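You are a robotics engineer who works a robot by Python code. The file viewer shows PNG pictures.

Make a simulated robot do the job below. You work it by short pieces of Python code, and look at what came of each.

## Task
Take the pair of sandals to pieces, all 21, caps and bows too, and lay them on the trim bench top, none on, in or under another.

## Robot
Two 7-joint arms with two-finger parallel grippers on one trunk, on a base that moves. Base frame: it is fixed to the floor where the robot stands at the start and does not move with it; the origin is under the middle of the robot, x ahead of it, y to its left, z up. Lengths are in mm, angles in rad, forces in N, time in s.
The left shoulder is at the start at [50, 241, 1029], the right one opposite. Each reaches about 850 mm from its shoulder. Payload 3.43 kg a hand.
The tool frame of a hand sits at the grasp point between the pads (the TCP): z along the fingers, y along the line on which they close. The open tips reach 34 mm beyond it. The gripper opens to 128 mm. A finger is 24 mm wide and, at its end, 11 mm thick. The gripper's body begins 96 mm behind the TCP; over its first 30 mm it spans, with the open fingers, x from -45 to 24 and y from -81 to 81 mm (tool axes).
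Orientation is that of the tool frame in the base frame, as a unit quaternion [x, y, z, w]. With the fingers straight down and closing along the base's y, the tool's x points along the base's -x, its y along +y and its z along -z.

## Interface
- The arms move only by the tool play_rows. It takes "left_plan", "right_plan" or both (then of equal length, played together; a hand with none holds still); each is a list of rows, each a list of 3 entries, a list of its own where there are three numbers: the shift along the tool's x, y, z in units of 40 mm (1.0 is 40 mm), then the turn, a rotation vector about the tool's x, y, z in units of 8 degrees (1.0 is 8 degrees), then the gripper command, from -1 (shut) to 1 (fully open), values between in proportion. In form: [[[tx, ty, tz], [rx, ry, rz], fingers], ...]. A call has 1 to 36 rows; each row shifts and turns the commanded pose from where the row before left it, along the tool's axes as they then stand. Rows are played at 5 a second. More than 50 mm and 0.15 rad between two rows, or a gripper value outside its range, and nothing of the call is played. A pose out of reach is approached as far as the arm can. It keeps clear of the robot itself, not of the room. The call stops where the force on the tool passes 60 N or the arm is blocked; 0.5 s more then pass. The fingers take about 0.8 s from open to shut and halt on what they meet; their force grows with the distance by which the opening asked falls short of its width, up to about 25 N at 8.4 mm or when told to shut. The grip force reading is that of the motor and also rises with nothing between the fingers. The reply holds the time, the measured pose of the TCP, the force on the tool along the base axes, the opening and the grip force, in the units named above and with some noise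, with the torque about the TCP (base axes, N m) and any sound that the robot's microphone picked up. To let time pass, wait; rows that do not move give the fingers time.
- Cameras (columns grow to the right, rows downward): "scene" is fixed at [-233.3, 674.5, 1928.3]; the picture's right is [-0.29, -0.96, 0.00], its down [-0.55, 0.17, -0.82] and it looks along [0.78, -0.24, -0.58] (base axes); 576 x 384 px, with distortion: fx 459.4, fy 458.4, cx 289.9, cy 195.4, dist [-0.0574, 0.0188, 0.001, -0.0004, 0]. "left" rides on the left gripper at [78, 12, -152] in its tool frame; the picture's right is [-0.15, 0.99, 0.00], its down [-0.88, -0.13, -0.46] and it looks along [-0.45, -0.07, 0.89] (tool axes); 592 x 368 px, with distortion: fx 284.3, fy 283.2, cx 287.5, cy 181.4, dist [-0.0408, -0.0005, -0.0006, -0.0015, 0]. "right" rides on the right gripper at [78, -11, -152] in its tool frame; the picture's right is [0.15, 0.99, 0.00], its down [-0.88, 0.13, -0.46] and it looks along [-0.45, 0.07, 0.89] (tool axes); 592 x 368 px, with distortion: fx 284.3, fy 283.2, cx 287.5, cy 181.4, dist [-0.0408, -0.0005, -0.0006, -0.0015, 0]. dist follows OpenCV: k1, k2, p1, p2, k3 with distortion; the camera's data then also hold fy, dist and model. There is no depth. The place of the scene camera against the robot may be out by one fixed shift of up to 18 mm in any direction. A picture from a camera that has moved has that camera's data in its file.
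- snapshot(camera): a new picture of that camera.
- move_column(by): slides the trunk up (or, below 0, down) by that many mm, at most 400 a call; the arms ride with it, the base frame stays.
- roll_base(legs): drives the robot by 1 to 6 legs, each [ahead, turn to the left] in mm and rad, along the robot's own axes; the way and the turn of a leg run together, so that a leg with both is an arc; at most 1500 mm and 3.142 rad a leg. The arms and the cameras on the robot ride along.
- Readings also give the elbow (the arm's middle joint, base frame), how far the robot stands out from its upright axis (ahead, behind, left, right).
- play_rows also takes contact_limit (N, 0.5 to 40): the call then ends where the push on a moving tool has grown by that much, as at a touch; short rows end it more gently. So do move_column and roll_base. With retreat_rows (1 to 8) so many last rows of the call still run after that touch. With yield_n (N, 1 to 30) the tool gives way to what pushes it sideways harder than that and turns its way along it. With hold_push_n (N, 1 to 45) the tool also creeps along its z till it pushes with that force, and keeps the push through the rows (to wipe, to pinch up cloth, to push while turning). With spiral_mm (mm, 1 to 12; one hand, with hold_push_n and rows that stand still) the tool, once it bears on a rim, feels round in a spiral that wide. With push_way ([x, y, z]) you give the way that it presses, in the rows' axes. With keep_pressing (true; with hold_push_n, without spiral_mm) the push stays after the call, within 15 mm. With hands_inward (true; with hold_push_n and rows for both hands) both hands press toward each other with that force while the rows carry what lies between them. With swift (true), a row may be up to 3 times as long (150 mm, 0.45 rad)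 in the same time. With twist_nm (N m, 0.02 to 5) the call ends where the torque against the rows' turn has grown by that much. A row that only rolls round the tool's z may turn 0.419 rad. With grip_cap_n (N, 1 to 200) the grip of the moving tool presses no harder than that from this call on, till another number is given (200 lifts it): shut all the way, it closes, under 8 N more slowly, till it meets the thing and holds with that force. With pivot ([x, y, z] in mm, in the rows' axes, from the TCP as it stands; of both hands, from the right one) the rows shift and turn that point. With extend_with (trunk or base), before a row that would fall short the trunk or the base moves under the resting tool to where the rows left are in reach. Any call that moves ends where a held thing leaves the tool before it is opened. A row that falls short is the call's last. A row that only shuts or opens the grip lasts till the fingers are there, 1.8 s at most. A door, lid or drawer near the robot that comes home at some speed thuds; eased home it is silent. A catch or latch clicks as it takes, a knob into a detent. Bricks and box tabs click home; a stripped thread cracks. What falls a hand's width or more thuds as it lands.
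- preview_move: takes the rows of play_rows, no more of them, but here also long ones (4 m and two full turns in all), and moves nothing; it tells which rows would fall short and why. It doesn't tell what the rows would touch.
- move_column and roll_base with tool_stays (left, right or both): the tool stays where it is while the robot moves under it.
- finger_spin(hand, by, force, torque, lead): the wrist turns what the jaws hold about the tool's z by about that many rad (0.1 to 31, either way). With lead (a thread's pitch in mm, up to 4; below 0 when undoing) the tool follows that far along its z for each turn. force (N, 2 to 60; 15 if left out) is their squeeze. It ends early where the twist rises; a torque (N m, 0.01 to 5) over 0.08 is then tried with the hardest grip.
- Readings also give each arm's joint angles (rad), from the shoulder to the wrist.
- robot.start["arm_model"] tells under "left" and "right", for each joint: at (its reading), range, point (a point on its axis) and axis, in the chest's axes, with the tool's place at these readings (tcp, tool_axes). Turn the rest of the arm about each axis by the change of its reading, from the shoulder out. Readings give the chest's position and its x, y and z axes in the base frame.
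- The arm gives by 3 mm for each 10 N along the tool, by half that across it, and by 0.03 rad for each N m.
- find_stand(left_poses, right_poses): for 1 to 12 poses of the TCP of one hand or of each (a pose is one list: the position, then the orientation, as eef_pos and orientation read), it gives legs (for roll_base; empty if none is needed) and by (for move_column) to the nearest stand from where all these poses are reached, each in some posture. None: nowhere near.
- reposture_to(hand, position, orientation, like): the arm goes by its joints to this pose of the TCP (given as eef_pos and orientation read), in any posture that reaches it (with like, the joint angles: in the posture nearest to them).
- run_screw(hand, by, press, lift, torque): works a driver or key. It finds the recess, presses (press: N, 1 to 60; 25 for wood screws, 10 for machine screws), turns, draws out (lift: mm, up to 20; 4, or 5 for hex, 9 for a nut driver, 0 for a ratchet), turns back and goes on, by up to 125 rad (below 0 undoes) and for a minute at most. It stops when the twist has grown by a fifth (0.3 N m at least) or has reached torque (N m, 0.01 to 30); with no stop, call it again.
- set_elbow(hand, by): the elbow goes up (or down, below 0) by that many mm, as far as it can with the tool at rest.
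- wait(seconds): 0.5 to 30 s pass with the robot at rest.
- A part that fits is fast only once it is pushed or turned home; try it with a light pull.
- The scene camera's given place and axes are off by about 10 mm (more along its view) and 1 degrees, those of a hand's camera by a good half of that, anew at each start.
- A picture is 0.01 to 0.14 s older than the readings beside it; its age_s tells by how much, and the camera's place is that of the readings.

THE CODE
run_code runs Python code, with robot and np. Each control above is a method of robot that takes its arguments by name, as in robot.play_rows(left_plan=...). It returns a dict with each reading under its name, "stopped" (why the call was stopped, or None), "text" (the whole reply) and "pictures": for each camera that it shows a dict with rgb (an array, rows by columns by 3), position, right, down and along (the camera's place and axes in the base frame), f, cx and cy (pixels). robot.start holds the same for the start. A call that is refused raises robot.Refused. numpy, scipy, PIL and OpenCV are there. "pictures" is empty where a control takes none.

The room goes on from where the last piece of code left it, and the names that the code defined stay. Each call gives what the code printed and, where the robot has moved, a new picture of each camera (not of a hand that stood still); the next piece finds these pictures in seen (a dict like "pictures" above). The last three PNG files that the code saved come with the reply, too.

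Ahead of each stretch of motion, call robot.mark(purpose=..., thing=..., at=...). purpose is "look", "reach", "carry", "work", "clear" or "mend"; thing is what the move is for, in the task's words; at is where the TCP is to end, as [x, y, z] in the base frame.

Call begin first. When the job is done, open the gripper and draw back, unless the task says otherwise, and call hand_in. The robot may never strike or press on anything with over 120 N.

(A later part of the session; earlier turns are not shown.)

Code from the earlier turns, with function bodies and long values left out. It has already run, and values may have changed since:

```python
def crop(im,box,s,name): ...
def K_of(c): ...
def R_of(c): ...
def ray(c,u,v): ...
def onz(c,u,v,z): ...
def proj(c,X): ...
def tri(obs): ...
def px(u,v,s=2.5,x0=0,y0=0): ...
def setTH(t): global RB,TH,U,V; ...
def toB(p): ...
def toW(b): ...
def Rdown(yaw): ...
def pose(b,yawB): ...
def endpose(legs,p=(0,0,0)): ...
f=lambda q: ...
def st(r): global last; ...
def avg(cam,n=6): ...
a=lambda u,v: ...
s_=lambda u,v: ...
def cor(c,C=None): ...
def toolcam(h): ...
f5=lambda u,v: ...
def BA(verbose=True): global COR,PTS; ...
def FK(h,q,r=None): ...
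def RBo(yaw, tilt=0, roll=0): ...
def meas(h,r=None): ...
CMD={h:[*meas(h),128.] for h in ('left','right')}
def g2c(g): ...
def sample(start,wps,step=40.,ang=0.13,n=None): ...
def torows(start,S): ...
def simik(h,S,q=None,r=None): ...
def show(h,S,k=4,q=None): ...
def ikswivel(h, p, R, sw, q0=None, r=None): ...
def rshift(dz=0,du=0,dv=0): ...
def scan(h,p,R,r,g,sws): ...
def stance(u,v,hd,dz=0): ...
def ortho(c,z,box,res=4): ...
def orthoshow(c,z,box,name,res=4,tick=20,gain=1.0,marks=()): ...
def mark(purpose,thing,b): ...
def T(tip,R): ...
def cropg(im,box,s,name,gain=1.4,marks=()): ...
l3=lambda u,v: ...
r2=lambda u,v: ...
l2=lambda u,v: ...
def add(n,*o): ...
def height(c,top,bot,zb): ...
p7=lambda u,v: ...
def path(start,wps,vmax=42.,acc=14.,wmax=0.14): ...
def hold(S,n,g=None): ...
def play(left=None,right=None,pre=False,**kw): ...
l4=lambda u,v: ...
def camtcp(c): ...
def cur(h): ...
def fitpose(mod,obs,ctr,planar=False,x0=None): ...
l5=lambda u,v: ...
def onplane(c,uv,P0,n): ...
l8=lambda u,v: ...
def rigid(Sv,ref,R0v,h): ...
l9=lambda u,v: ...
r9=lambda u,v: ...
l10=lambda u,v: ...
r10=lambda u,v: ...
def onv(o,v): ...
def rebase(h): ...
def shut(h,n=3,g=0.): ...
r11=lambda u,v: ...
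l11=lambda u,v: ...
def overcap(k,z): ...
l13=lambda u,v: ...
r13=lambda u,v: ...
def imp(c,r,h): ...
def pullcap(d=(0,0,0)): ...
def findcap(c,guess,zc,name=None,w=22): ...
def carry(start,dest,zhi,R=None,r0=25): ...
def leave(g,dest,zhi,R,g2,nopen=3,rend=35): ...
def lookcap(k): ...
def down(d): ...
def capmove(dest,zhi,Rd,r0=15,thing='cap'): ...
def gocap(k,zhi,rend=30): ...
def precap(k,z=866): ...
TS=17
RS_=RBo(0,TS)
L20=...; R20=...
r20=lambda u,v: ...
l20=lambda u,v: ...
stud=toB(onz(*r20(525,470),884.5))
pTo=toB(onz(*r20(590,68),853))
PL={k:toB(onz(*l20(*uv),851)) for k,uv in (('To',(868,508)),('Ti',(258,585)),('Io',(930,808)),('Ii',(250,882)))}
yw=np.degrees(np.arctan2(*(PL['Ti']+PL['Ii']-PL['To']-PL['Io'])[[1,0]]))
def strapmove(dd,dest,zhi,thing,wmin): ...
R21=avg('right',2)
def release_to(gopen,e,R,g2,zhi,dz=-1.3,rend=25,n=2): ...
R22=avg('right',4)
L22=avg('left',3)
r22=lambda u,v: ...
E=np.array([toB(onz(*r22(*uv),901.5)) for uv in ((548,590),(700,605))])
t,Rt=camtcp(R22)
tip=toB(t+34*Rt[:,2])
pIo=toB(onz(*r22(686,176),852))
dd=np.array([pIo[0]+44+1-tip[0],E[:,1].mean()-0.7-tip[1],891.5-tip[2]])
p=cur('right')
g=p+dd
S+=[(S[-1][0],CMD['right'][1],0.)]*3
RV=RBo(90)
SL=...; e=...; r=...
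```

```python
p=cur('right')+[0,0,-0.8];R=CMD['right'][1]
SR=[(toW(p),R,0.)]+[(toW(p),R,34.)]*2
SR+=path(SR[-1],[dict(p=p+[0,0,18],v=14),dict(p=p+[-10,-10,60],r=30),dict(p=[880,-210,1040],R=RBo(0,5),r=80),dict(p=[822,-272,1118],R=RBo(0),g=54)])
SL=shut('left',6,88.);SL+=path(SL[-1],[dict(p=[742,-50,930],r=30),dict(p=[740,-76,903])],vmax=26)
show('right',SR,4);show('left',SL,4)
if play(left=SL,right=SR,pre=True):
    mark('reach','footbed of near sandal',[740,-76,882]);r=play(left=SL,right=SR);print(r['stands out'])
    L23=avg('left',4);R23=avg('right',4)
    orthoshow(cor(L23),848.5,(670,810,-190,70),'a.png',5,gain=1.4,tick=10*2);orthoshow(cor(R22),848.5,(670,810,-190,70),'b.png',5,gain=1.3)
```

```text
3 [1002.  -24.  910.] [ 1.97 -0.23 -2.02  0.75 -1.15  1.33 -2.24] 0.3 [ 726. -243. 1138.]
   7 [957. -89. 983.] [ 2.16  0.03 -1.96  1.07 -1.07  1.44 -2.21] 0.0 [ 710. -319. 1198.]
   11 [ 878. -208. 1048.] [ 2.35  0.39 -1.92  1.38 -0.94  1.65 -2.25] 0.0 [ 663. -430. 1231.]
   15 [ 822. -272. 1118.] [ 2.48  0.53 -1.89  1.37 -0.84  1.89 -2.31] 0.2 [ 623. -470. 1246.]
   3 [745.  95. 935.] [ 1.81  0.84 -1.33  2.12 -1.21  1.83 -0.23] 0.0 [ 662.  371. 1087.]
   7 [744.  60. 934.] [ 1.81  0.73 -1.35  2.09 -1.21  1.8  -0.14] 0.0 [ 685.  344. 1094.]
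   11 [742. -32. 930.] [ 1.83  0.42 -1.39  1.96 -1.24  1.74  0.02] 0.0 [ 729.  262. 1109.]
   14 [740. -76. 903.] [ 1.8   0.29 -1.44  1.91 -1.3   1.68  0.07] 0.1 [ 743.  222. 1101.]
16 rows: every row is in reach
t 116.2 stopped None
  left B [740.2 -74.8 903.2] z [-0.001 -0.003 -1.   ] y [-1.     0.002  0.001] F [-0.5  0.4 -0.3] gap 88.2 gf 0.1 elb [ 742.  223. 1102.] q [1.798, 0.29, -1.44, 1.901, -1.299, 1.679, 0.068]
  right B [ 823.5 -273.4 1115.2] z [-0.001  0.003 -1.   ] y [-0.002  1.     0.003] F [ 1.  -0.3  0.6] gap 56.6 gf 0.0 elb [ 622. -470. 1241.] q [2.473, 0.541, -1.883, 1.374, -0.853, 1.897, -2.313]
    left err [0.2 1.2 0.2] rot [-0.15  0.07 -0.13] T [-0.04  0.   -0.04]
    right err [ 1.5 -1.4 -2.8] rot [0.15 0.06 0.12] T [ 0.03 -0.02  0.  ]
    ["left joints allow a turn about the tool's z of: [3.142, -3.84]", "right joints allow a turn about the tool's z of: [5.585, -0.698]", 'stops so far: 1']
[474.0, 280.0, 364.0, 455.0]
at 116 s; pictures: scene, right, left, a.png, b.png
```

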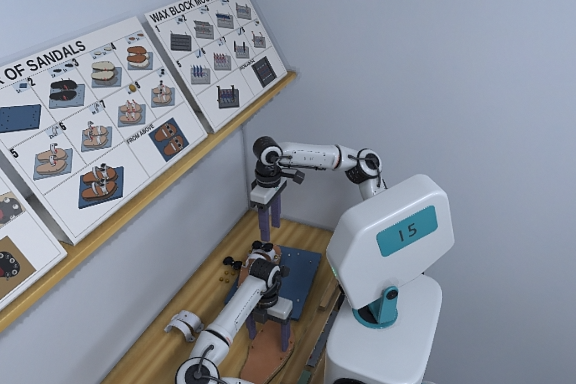

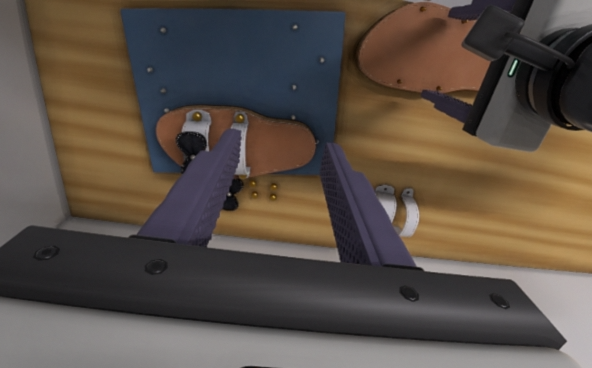

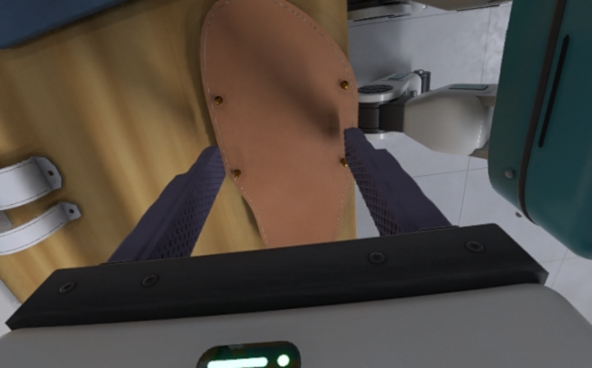

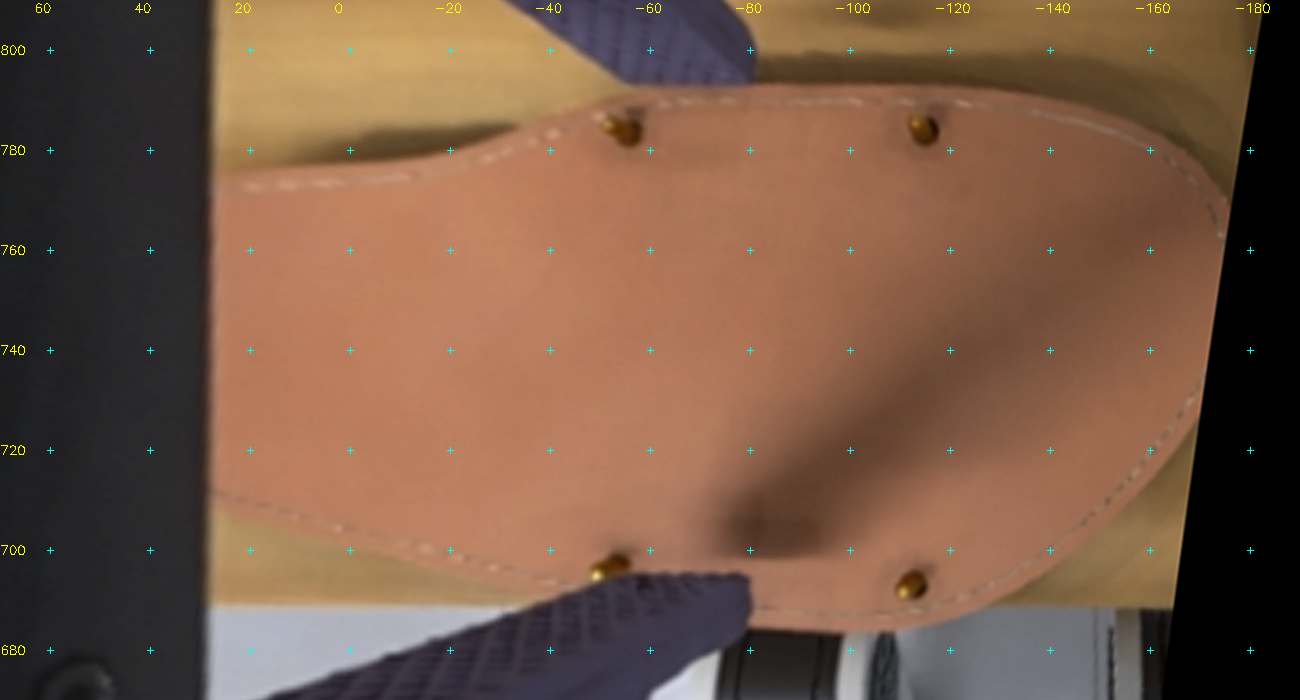

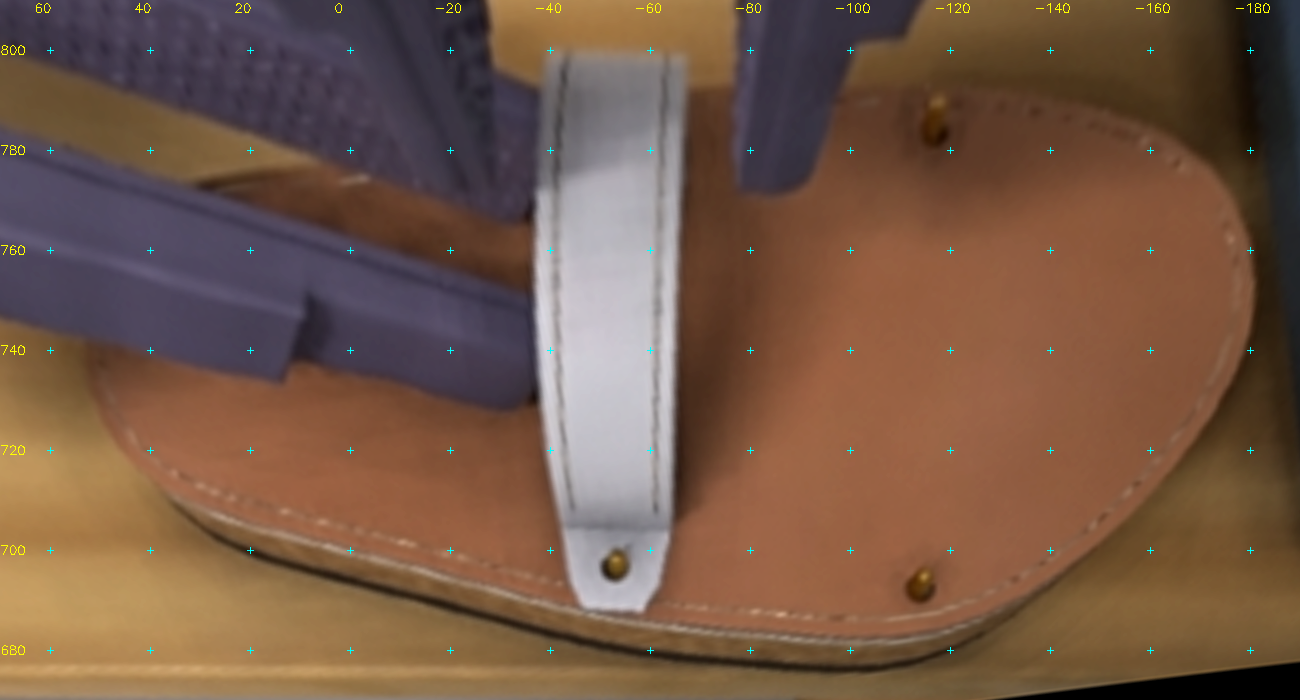

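```python
t,Rt=camtcp(L23);tb=toB(t);print(tb,cur('left'),toB(Rt[:,2]))
p=cur('left');dxy=np.array([738.7-tb[0],-75.5-tb[1]])
S=path(CMD['left'],[dict(p=[p[0]+dxy[0],p[1]+dxy[1],888],v=12),dict(p=[p[0]+dxy[0],p[1]+dxy[1],881],v=3.5)])
r=play(left=S+hold(S,3))
L24=avg('left',4);cropg(L24['rgb'],(170,70,400,210),6,'a.png',gain=1.4)
```

```text
[742.42292127 -75.18714581 902.09547835] [740. -76. 903.] [-0.00182974 -0.00349403 -1.00007126]
t 117.7 stopped None
  left B [734.7 -76.4 882.4] z [ 0.001 -0.004 -1.   ] y [-1.     0.002 -0.001] F [-0.8  0.9 10.3] gap 87.8 gf 0.0 elb [ 745.  222. 1090.] q [1.766, 0.29, -1.47, 1.936, -1.339, 1.648, 0.093]
  right B [ 823.5 -272.9 1115.5] z [ 0.001  0.002 -1.   ] y [-0.002  1.     0.002] F [ 0.9  0.5 -0.2] gap 53.8 gf 0.1 elb [ 627. -474. 1243.] q [2.471, 0.538, -1.883, 1.372, -0.853, 1.897, -2.313]
    left err [-1.6 -0.1  1.4] rot [-0.21 -0.08 -0.09] T [0.08 0.   0.03]
    ["left joints allow a turn about the tool's z of: [3.142, -3.84]", 'stops so far: 1']
at 118 s; pictures: scene, right, left, a.png
```

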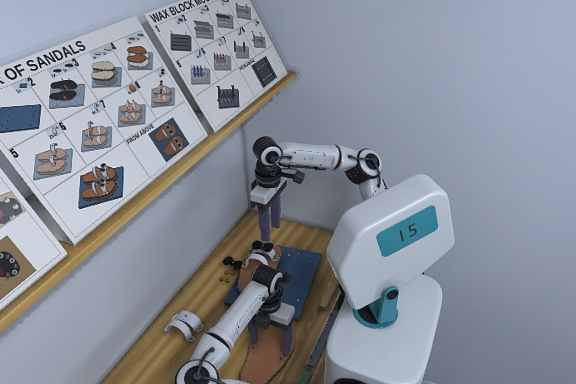

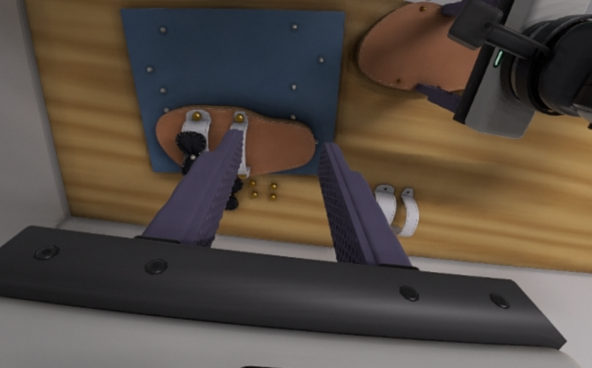

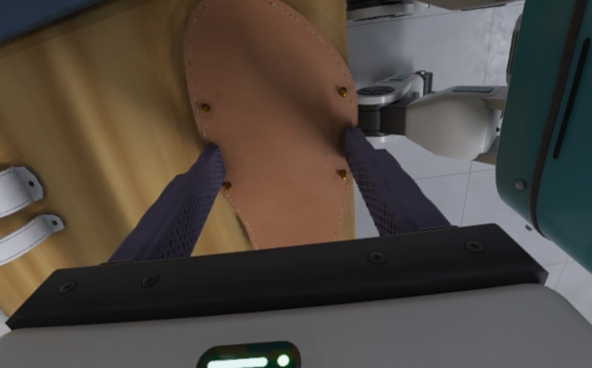

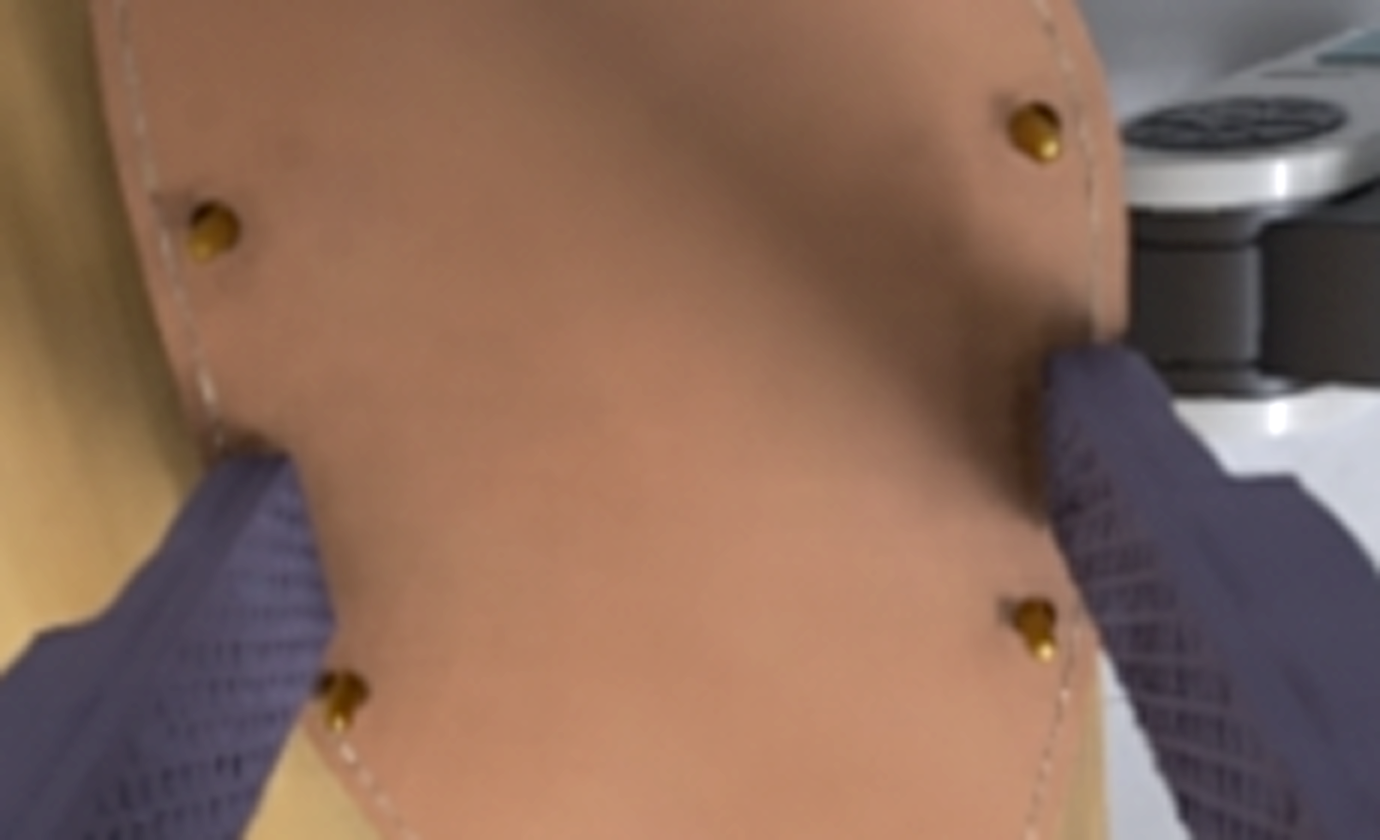

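```python
p=cur('left')+[0,0,1.2];R=CMD['left'][1]
r=play(left=[(toW(p),R,119.)]*3)
L25=avg('left',3)
r=play(left=[(toW(p),R,0.)]*4,grip_cap_n=10)
L26=avg('left',3);cropg(L25['rgb'],(150,70,420,210),5,'a.png',gain=1.4);cropg(L26['rgb'],(150,70,420,210),5,'b.png',gain=1.4)
```

```text
t 118.5 stopped None
  left B [734.9 -75.7 879.3] z [-0.002 -0.001 -1.   ] y [-1.     0.002  0.002] F [-0.3 -0.8 -0.2] gap 118.8 gf 0.0 elb [ 744.  224. 1090.] q [1.763, 0.29, -1.475, 1.939, -1.344, 1.644, 0.094]
  right B [ 822.6 -274.3 1114.6] z [-0.001  0.003 -1.   ] y [-0.002  1.     0.003] F [ 0.9 -0.5  0.3] gap 53.8 gf 0.1 elb [ 627. -474. 1243.] q [2.471, 0.538, -1.881, 1.37, -0.853, 1.897, -2.313]
    left err [-1.4  0.6 -2.9] rot [-0.04  0.11 -0.09] T [ 0.04  0.   -0.02]
    ["left joints allow a turn about the tool's z of: [3.142, -3.84]", 'stops so far: 1']
t 120.0 stopped None
  left B [735.  -75.5 879.4] z [ 0.001 -0.002 -1.   ] y [-1.     0.002 -0.001] F [-0.5 -0.7  0. ] gap 109.8 gf 9.7 elb [ 744.  224. 1090.] q [1.763, 0.29, -1.475, 1.939, -1.344, 1.642, 0.094]
  right B [ 822.6 -274.3 1114.7] z [-0.001  0.003 -1.   ] y [-0.002  1.     0.003] F [ 0.2 -0.6  0.4] gap 53.8 gf 0.1 elb [ 627. -474. 1243.] q [2.471, 0.538, -1.881, 1.37, -0.853, 1.897, -2.313]
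    left err [-1.2  0.8 -2.8] rot [-0.11 -0.04 -0.09] T [-0.03 -0.03 -0.02]
    ["left joints allow a turn about the tool's z of: [3.142, -3.84]", 'stops so far: 1']
at 120 s; pictures: scene, left, a.png, b.png
```

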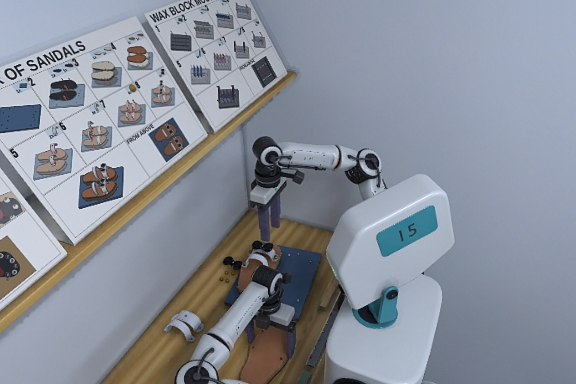

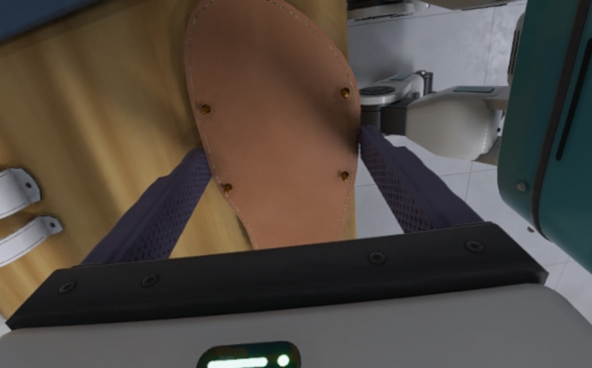

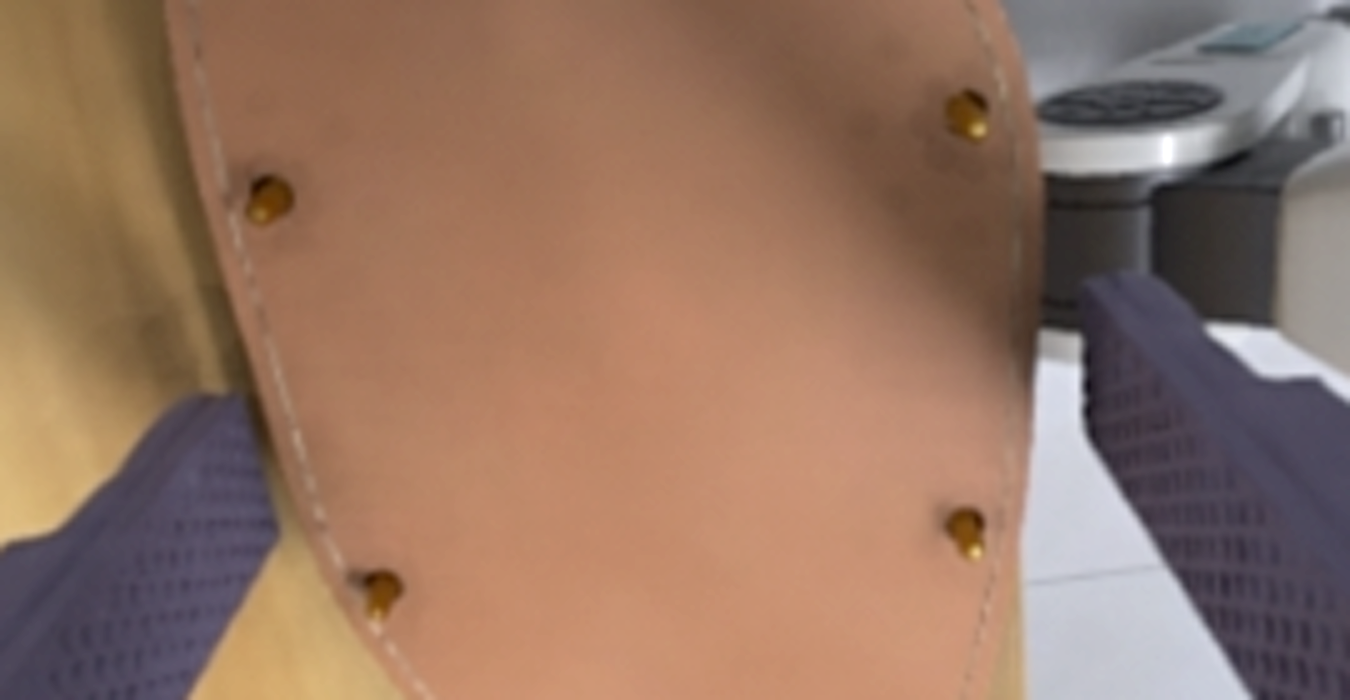

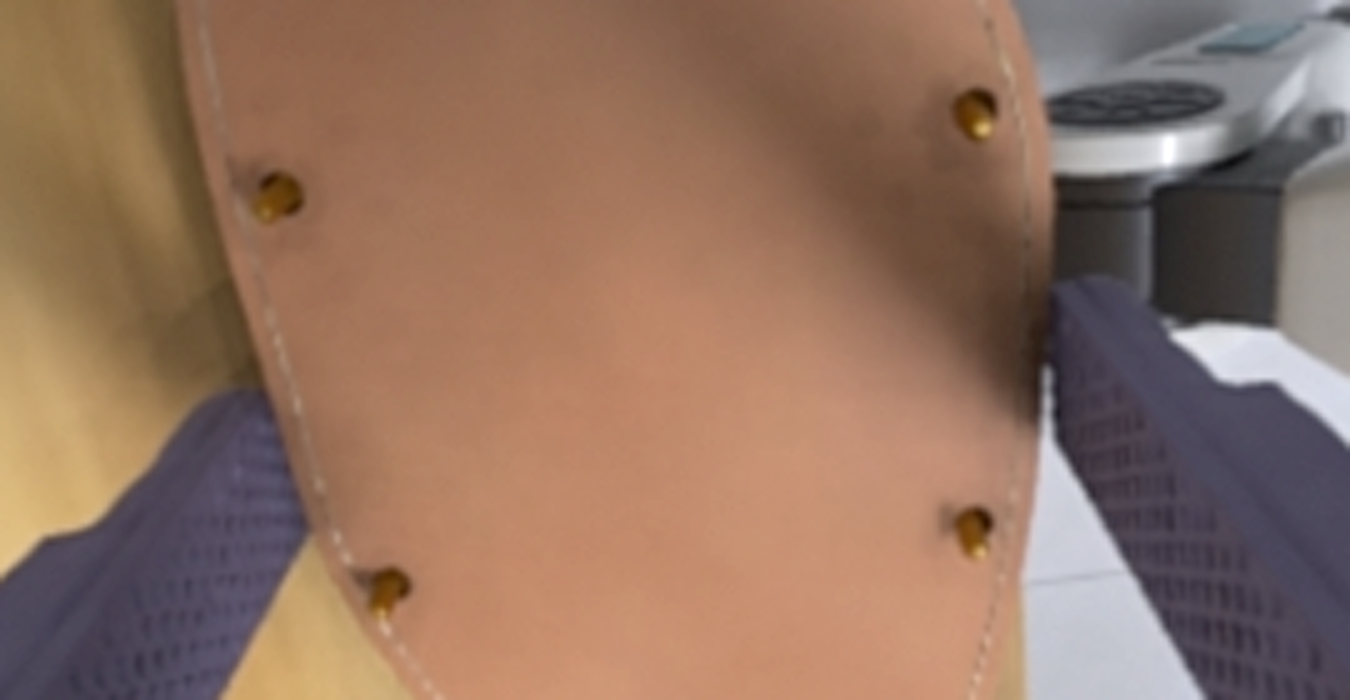

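```python
gF=cur('left').copy()
mark('carry','footbed of near sandal',[748,465,gF[2]-24])
S=path(CMD['left'],[dict(p=gF+[0.5,0,16],v=4.5)])
r=play(left=S+hold(S,1))
L27=avg('left',3);cropg(L27['rgb'],(150,0,420,260),4,'a.png',gain=1.4);cropg(avg('scene',4)['rgb'],(225,290,325,384),9,'b.png',gain=1.3);cropg(avg('right',3)['rgb'],(340,0,520,120),7,'c.png',gain=1.5)
```

```text
t 121.2 stopped None
  left B [735.1 -76.3 895.4] z [ 0.001 -0.004 -1.   ] y [-1.     0.002 -0.001] F [ 0.1 -0.1 -1.1] gap 109.8 gf 9.6 elb [ 742.  221. 1099.] q [1.787, 0.284, -1.449, 1.92, -1.312, 1.667, 0.089]
  right B [ 822.6 -274.3 1114.7] z [-0.001  0.003 -1.   ] y [-0.002  1.     0.003] F [0.4 0.8 0.2] gap 53.8 gf 0.1 elb [ 627. -474. 1243.] q [2.471, 0.538, -1.883, 1.37, -0.853, 1.897, -2.313]
    left err [-1.7 -0.  -2.8] rot [-0.21 -0.08 -0.09] T [-0.02  0.02  0.  ]
    ["left joints allow a turn about the tool's z of: [3.142, -3.84]", 'stops so far: 1']
at 121 s; pictures: scene, left, a.png, b.png, c.png
```

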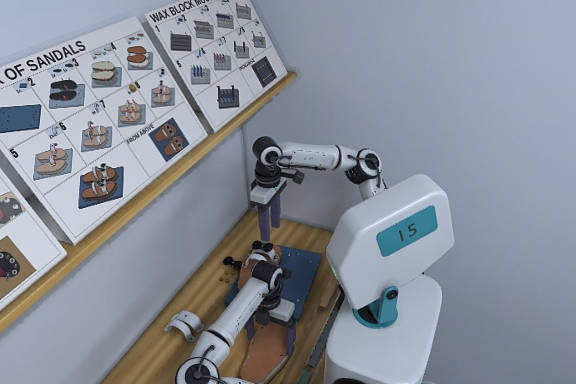

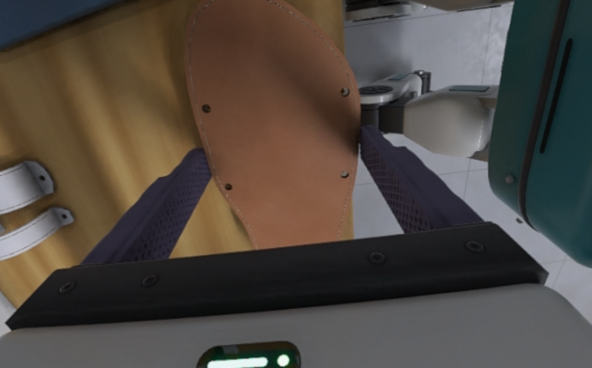

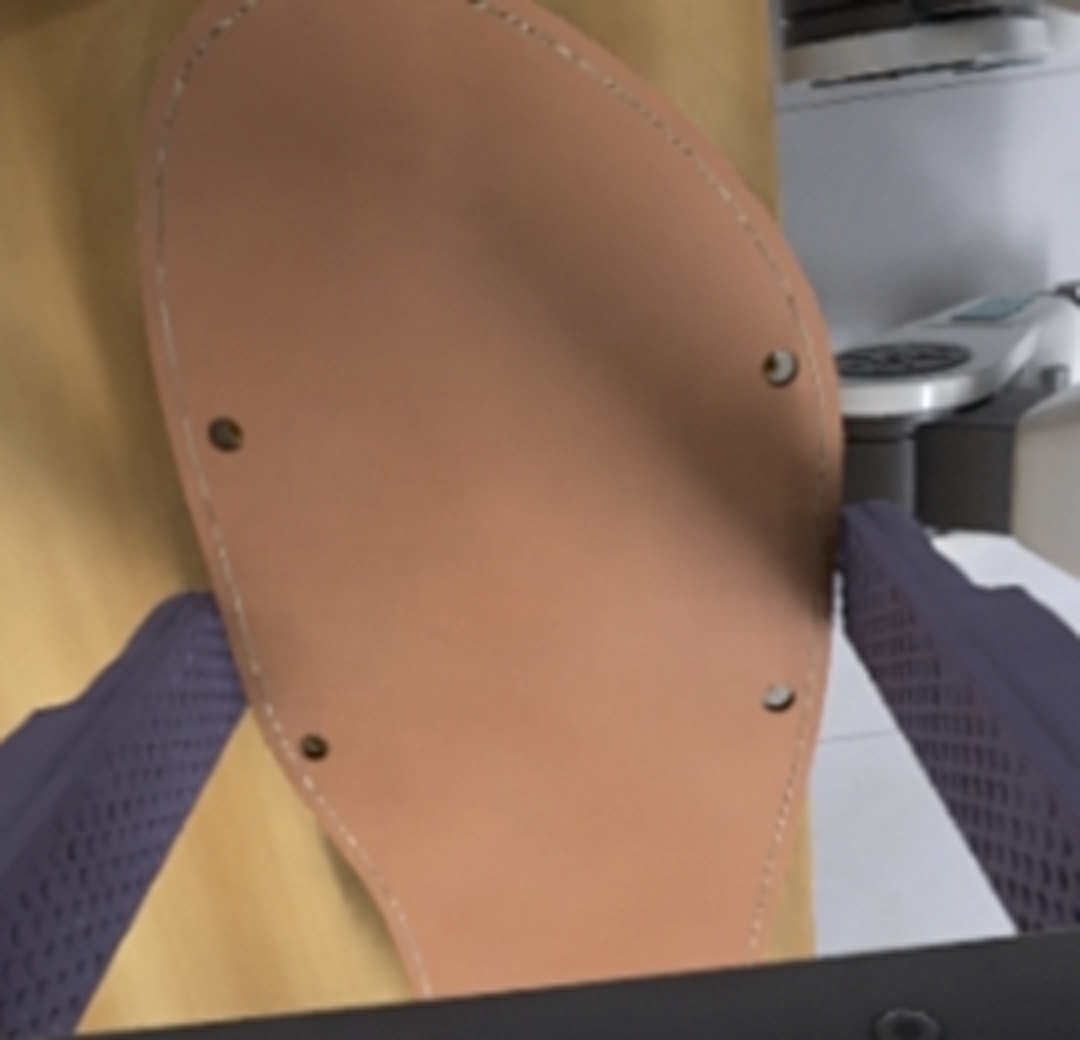

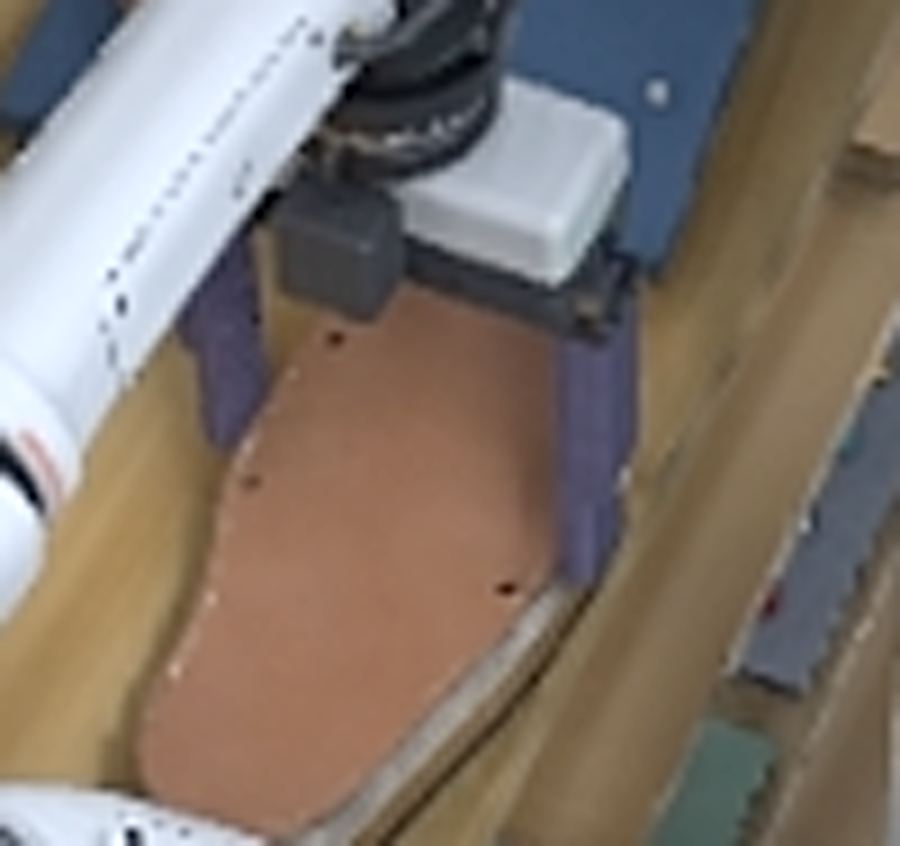

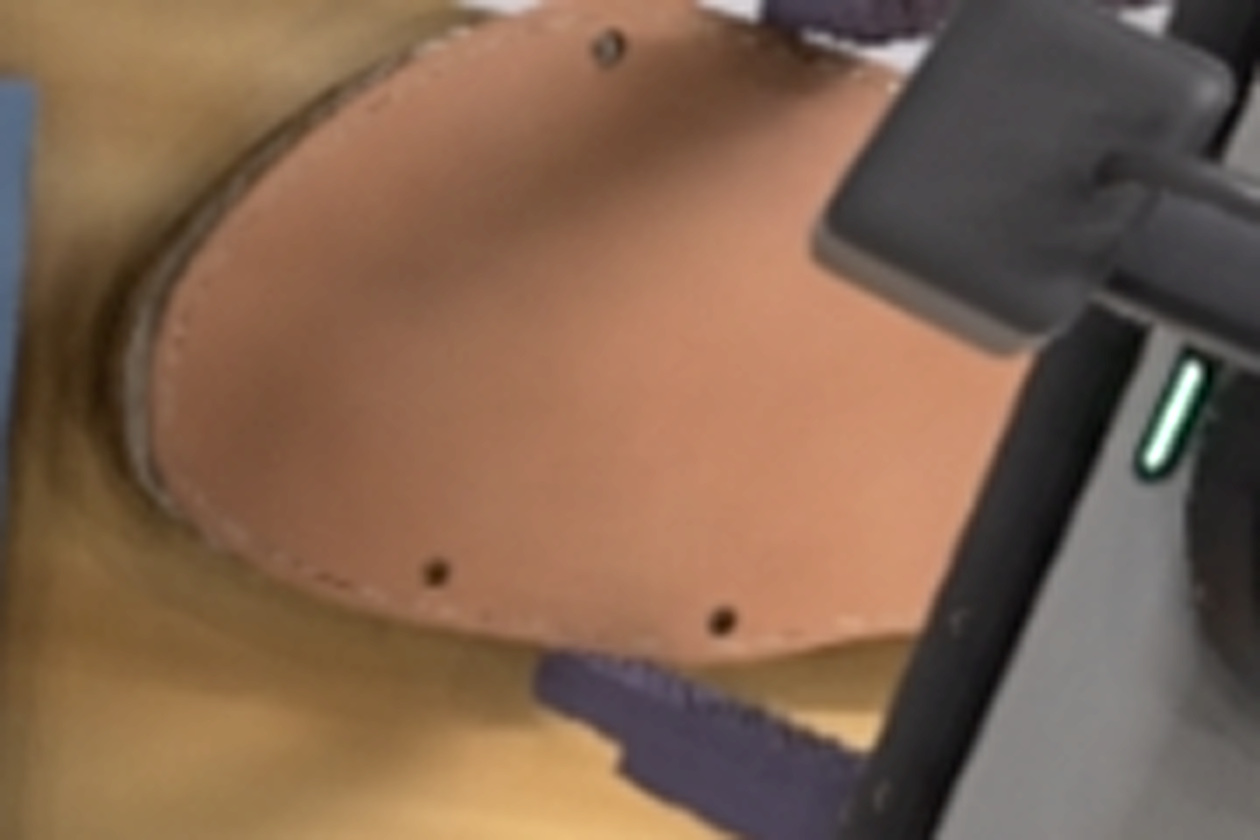

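```python
p=cur('left');e=np.array([992,140,gF[2]-21])
S=path(CMD['left'],[dict(p=p+[3,15,6],r=10),dict(p=[815,120,p[2]+4],r=110),dict(p=[e[0],e[1],p[2]-12],r=20),dict(p=e,v=8)],vmax=34,acc=9)
show('left',S,4)
mark('carry','footbed of near sandal',e-[0,0,4])
if play(left=S,pre=True):
    r=play(left=S)
    if r['stopped'] is None: r=play(left=path(CMD['left'],[dict(p=cur('left')-[0,0,9],v=2)]),contact_limit=3)
```

```text
3 [766.   1. 904.] [ 1.77  0.53 -1.43  1.98 -1.31  1.72 -0.09] 0.2 [ 719.  294. 1090.]
   7 [831. 102. 900.] [ 1.74  0.77 -1.44  1.85 -1.38  1.77 -0.47] 0.1 [ 681.  355. 1073.]
   11 [943. 134. 891.] [ 1.71  0.62 -1.49  1.33 -1.5   1.76 -0.84] 0.0 [ 710.  316. 1070.]
   15 [991. 140. 874.] [ 1.69  0.49 -1.51  1.05 -1.54  1.72 -1.01] 0.1 [ 730.  281. 1065.]
   17 [992. 140. 861.] [ 1.67  0.49 -1.52  1.05 -1.55  1.7  -1.01] 0.0 [ 730.  282. 1059.]
18 rows: every row is in reach
t 125.2 stopped None
  left B [991.  139.5 858.4] z [ 0.001 -0.002 -1.   ] y [-1.     0.002 -0.001] F [-0.4 -0.3 -0.1] gap 109.8 gf 8.7 elb [ 729.  284. 1055.] q [1.653, 0.494, -1.499, 1.054, -1.562, 1.702, -1.009]
  right B [ 822.6 -274.5 1114.6] z [-0.001  0.003 -1.   ] y [-0.002  1.     0.003] F [-1.1  0.1  0.4] gap 53.8 gf 0.1 elb [ 624. -472. 1242.] q [2.47, 0.541, -1.883, 1.377, -0.855, 1.894, -2.311]
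    left err [-1.  -0.5 -2.8] rot [-0.11 -0.04 -0.09] T [ 0.01 -0.    0.01]
    ["left joints allow a turn about the tool's z of: [1.92, -4.014]", 'stops so far: 1']
t 126.6 stopped stopped in row 5 (left hand): the force on the tool changed by as much as was asked; the commanded pose now lies on the row's line, as far along as the tool got
  left B [990.5 140.6 854.2] z [ 0.001 -0.004 -1.   ] y [-1.     0.002 -0.001] F [-1.   0.2  0.2] gap 109.8 gf 9.5 elb [ 729.  286. 1056.] q [1.644, 0.497, -1.501, 1.061, -1.564, 1.693, -1.004]
  right B [ 822.6 -274.6 1114.6] z [-0.001  0.003 -1.   ] y [-0.002  1.     0.003] F [ 1.  -0.3  0.1] gap 53.8 gf 0.2 elb [ 624. -472. 1242.] q [2.47, 0.541, -1.883, 1.377, -0.855, 1.894, -2.311]
    left err [-1.5  0.6  2. ] rot [-0.21 -0.08 -0.09] T [-0.02 -0.03 -0.05]
    ["left joints allow a turn about the tool's z of: [1.92, -4.014]", 'stops so far: 1', "stopped in row 5 (left hand): the force on the tool changed by as much as was asked; the commanded pose now lies on the row's line, as far along as the tool got"]
at 127 s; pictures: scene, left
```

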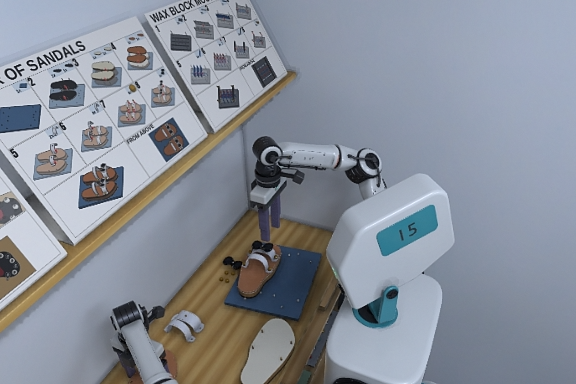

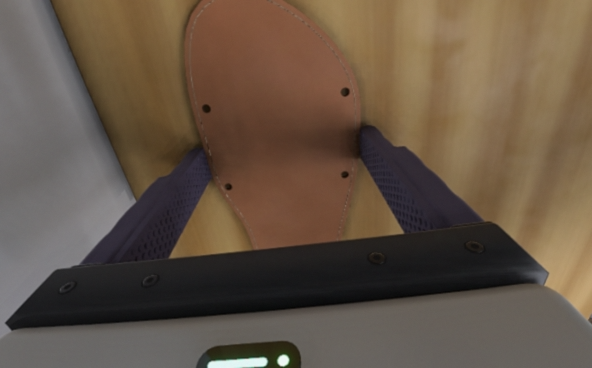

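```python
p=cur('left');S=shut('left',3,121.)
S+=path(S[-1],[dict(p=p+[0,0,14],v=12),dict(p=p+[0,0,50],r=30),dict(p=[815,90,908],r=110),dict(p=[735.5,-74.5,906],r=20,g=123),dict(p=[735.5,-74.5,893],v=12)])
mark('reach','midsole of near sandal',[735.5,-74.5,867])
r=play(left=S,grip_cap_n=15)
L28=avg('left',3);orthoshow(cor(L28),845.5,(665,810,-190,30),'a.png',5,gain=1.3,marks=[toB(camtcp(L28)[0])]);print(toB(camtcp(L28)[0]))
```

```text
t 130.8 stopped None
  left B [735.3 -76.5 892.9] z [-0.003  0.001 -1.   ] y [-1.    -0.     0.003] F [ 0.8 -0.1 -0.5] gap 122.7 gf 0.1 elb [ 743.  221. 1086.] q [1.745, 0.279, -1.422, 1.918, -1.34, 1.696, 0.098]
  right B [ 822.7 -274.6 1114.6] z [-0.001  0.003 -1.   ] y [-0.002  1.     0.003] F [ 0.6 -0.1  0.1] gap 53.8 gf 0.1 elb [ 623. -471. 1243.] q [2.47, 0.541, -1.883, 1.379, -0.855, 1.892, -2.311]
    left err [-0.2 -2.  -0.1] rot [0.28 0.23 0.11] T [ 0.01 -0.   -0.03]
    ["left joints allow a turn about the tool's z of: [3.142, -3.84]", 'stops so far: 1']
[737.46883499 -75.93168222 893.42674241]
at 131 s; pictures: scene, left, a.png
```

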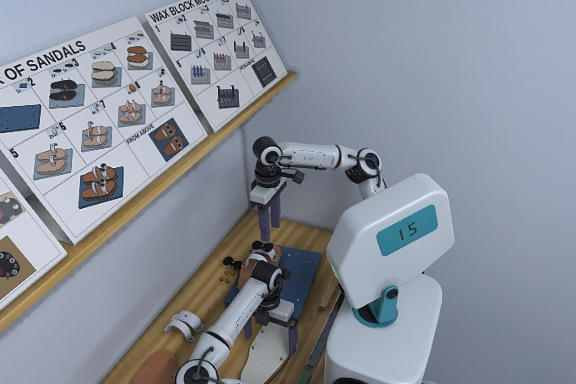

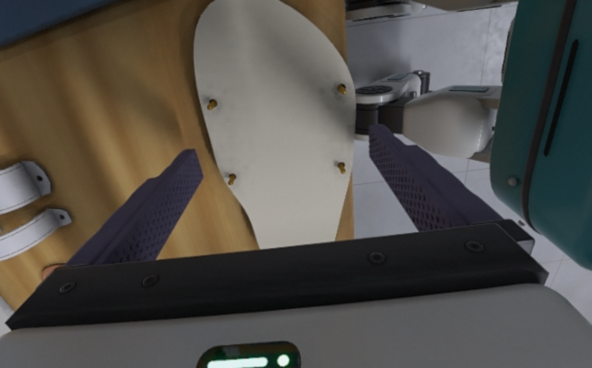

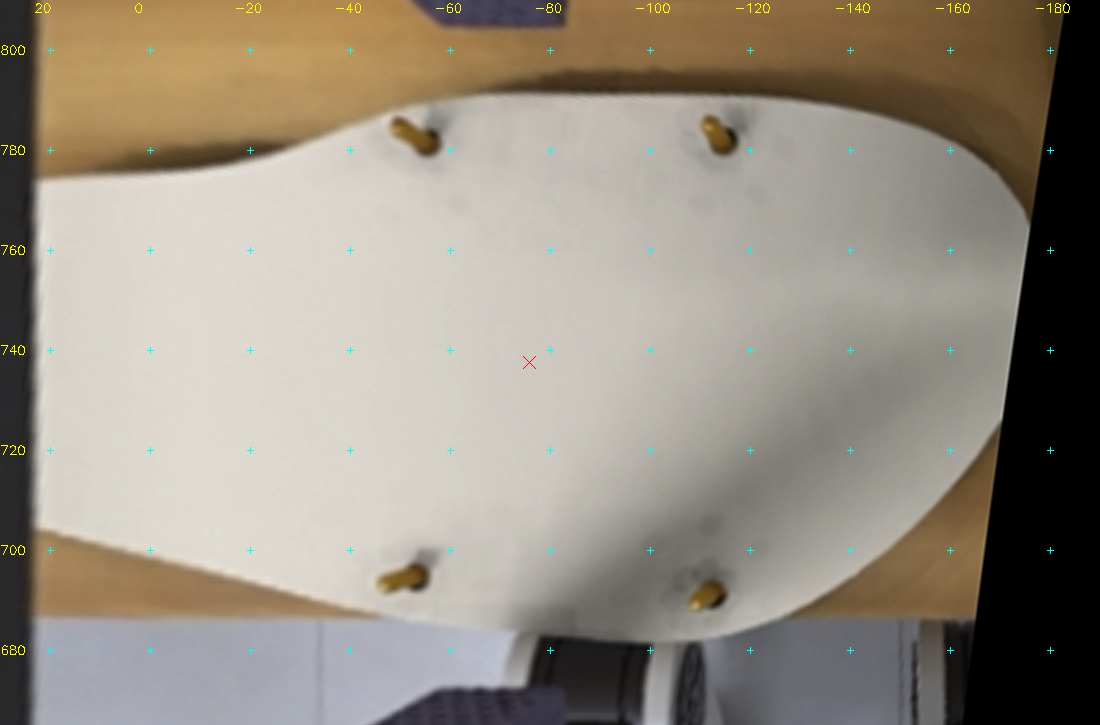

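```python
g=np.array([cur('left')[0]-0.2,cur('left')[1],867.]);R=CMD['left'][1]
S=path(CMD['left'],[dict(p=g,v=11)]);S+=[(toW(g),R,0.)]*4
r=play(left=S)
if 106<r['left_finger_gap']<113:
    gM=g+[9,0,0];mark('carry','midsole of near sandal',[748,185,862])
    S=path(CMD['left'],[dict(p=gM+[0.6,0,0.5],v=5,r=2),dict(p=gM+[0,0,10],v=4)])
    r=play(left=S)
    L29=avg('left',3);cropg(L29['rgb'],(150,50,420,230),4,'a.png',gain=1.2);cropg(avg('scene',4)['rgb'],(225,300,325,384),9,'b.png',gain=1.3)
```

```text
t 133.5 stopped None
  left B [736.9 -76.  868.1] z [-0.003  0.001 -1.   ] y [-1.    -0.     0.003] F [0.5 0.  0.2] gap 109.6 gf 14.2 elb [ 750.  222. 1075.] q [1.702, 0.288, -1.463, 1.946, -1.395, 1.66, 0.103]
  right B [ 822.7 -274.6 1114.6] z [-0.001  0.003 -1.   ] y [-0.002  1.     0.003] F [-0.3 -0.3  0.2] gap 53.8 gf 0.0 elb [ 623. -471. 1243.] q [2.47, 0.541, -1.883, 1.379, -0.855, 1.892, -2.311]
    left err [ 1.6 -1.5  1.1] rot [0.28 0.23 0.11] T [-0.01 -0.01  0.  ]
    ["left joints allow a turn about the tool's z of: [3.142, -2.967]", 'stops so far: 1']
t 135.0 stopped None
  left B [745.9 -77.7 876.4] z [-0.005  0.002 -1.   ] y [-1.    -0.     0.005] F [-0.6  0.2 -0.6] gap 109.6 gf 14.3 elb [ 749.  221. 1078.] q [1.714, 0.284, -1.45, 1.904, -1.382, 1.677, 0.072]
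  right B [ 822.7 -274.6 1114.6] z [-0.001  0.003 -1.   ] y [-0.002  1.     0.003] F [ 0.4 -0.9 -0.3] gap 53.8 gf 0.0 elb [ 623. -471. 1243.] q [2.47, 0.541, -1.883, 1.379, -0.855, 1.892, -2.311]
    left err [ 1.6 -3.2 -0.6] rot [0.35 0.38 0.11] T [-0.01  0.06  0.04]
    ["left joints allow a turn about the tool's z of: [2.967, -3.84]", 'stops so far: 1']
at 135 s; pictures: scene, left, a.png, b.png
```

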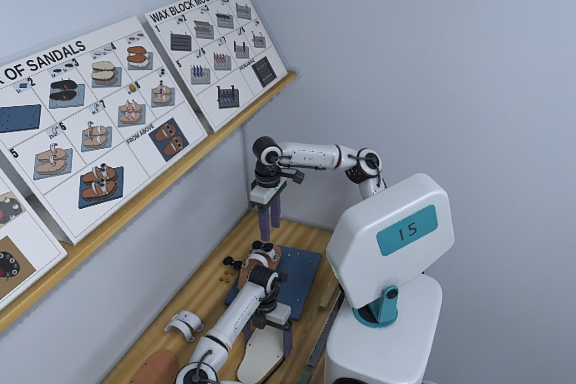

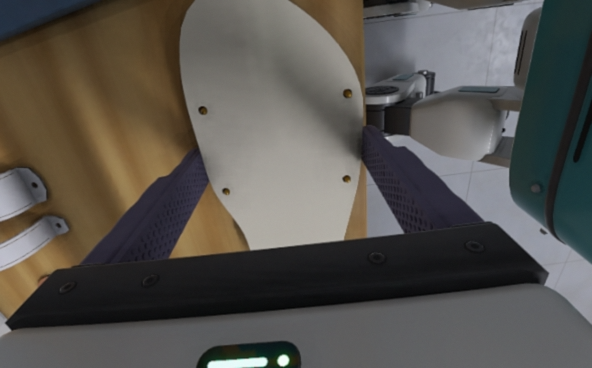

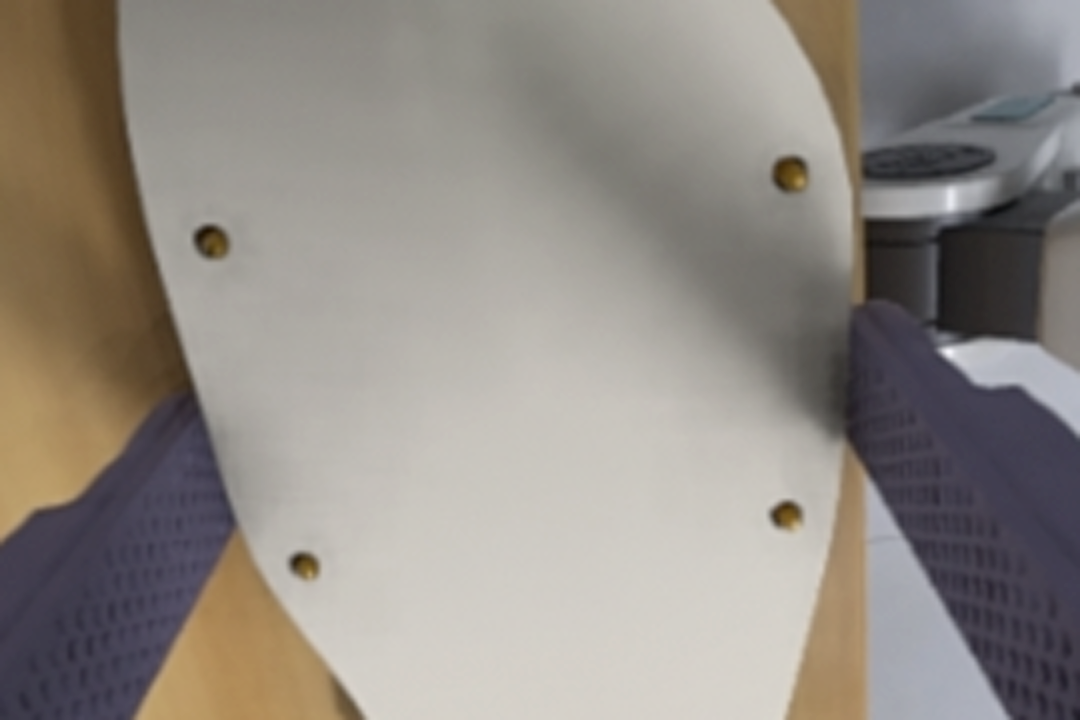

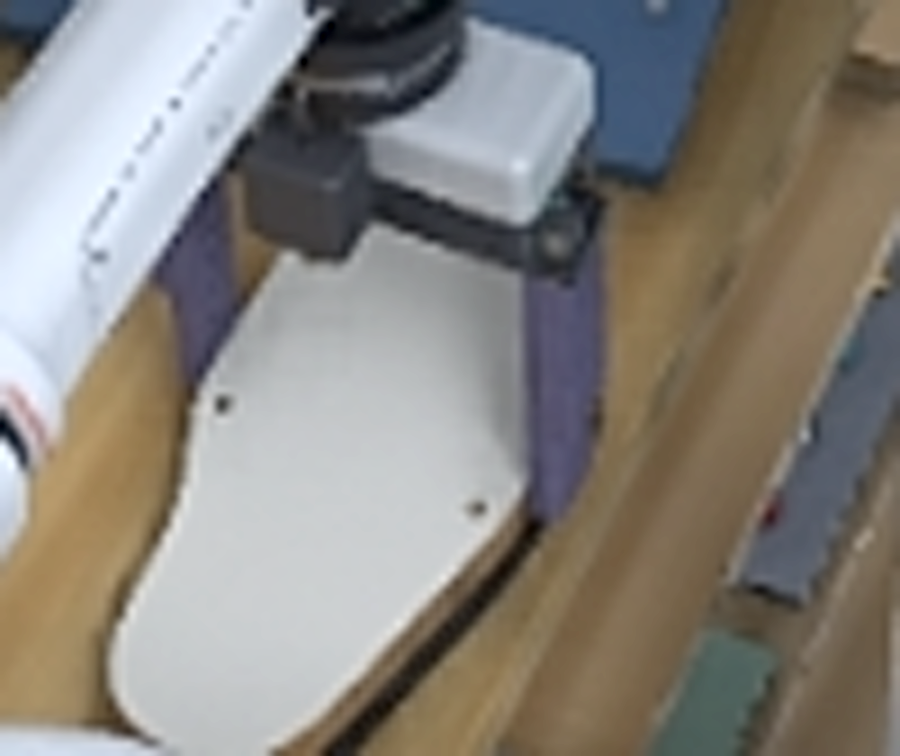

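```python
p=cur('left');e=np.array([748,186,861.3])
S=path(CMD['left'],[dict(p=gM+[0,0,38],v=7),dict(p=gM+[0,0,47],r=7,v=14),dict(p=[e[0],e[1]-6,gM[2]+46],r=40),dict(p=e+[0,0,8],v=22),dict(p=e,v=4)],vmax=36,acc=11)
print([np.round(toB(s[0])).tolist() for s in S]);show('left',S,6)
if play(left=S,pre=True):
    r=play(left=S+hold(S,1))
```

```text
[[744.0, -74.0, 884.0], [744.0, -74.0, 890.0], [744.0, -74.0, 897.0], [744.0, -74.0, 904.0], [744.0, -73.0, 912.0], [745.0, -55.0, 914.0], [745.0, -25.0, 914.0], [746.0, 9.0, 914.0], [746.0, 44.0, 914.0], [747.0, 79.0, 913.0], [747.0, 113.0, 913.0], [748.0, 147.0, 913.0], [748.0, 169.0, 905.0], [748.0, 180.0, 893.0], [748.0, 185.0, 878.0], [748.0, 186.0, 869.0], [748.0, 186.0, 865.0], [748.0, 186.0, 861.0]]
   5 [745. -55. 914.] [ 1.77  0.35 -1.38  1.93 -1.3   1.73  0.05] 0.0 [ 740.  242. 1095.]
   11 [748. 147. 913.] [ 1.71  1.02 -1.31  2.17 -1.28  1.84 -0.38] 0.0 [ 624.  408. 1063.]
   17 [748. 186. 861.] [ 1.6   1.18 -1.36  2.22 -1.42  1.75 -0.52] 0.0 [ 585.  433. 1040.]
18 rows: every row is in reach
t 139.0 stopped None
  left B [746.7 184.8 863.5] z [-0.004  0.    -1.   ] y [-1.    -0.     0.004] F [ 0.9 -0.1 -1.3] gap 109.6 gf 14.6 elb [ 590.  430. 1040.] q [1.599, 1.173, -1.358, 2.215, -1.414, 1.758, -0.511]
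  right B [ 822.7 -274.6 1114.6] z [-0.001  0.003 -1.   ] y [-0.002  1.     0.003] F [-0.4 -0.1 -0.2] gap 53.8 gf 0.1 elb [ 627. -472. 1243.] q [2.47, 0.543, -1.883, 1.381, -0.855, 1.89, -2.311]
    left err [-1.3 -1.2  2.2] rot [0.24 0.34 0.11] T [-0.03  0.02  0.01]
    ["left joints allow a turn about the tool's z of: [2.443, -3.491]", 'stops so far: 1']
at 139 s; pictures: scene, left
```

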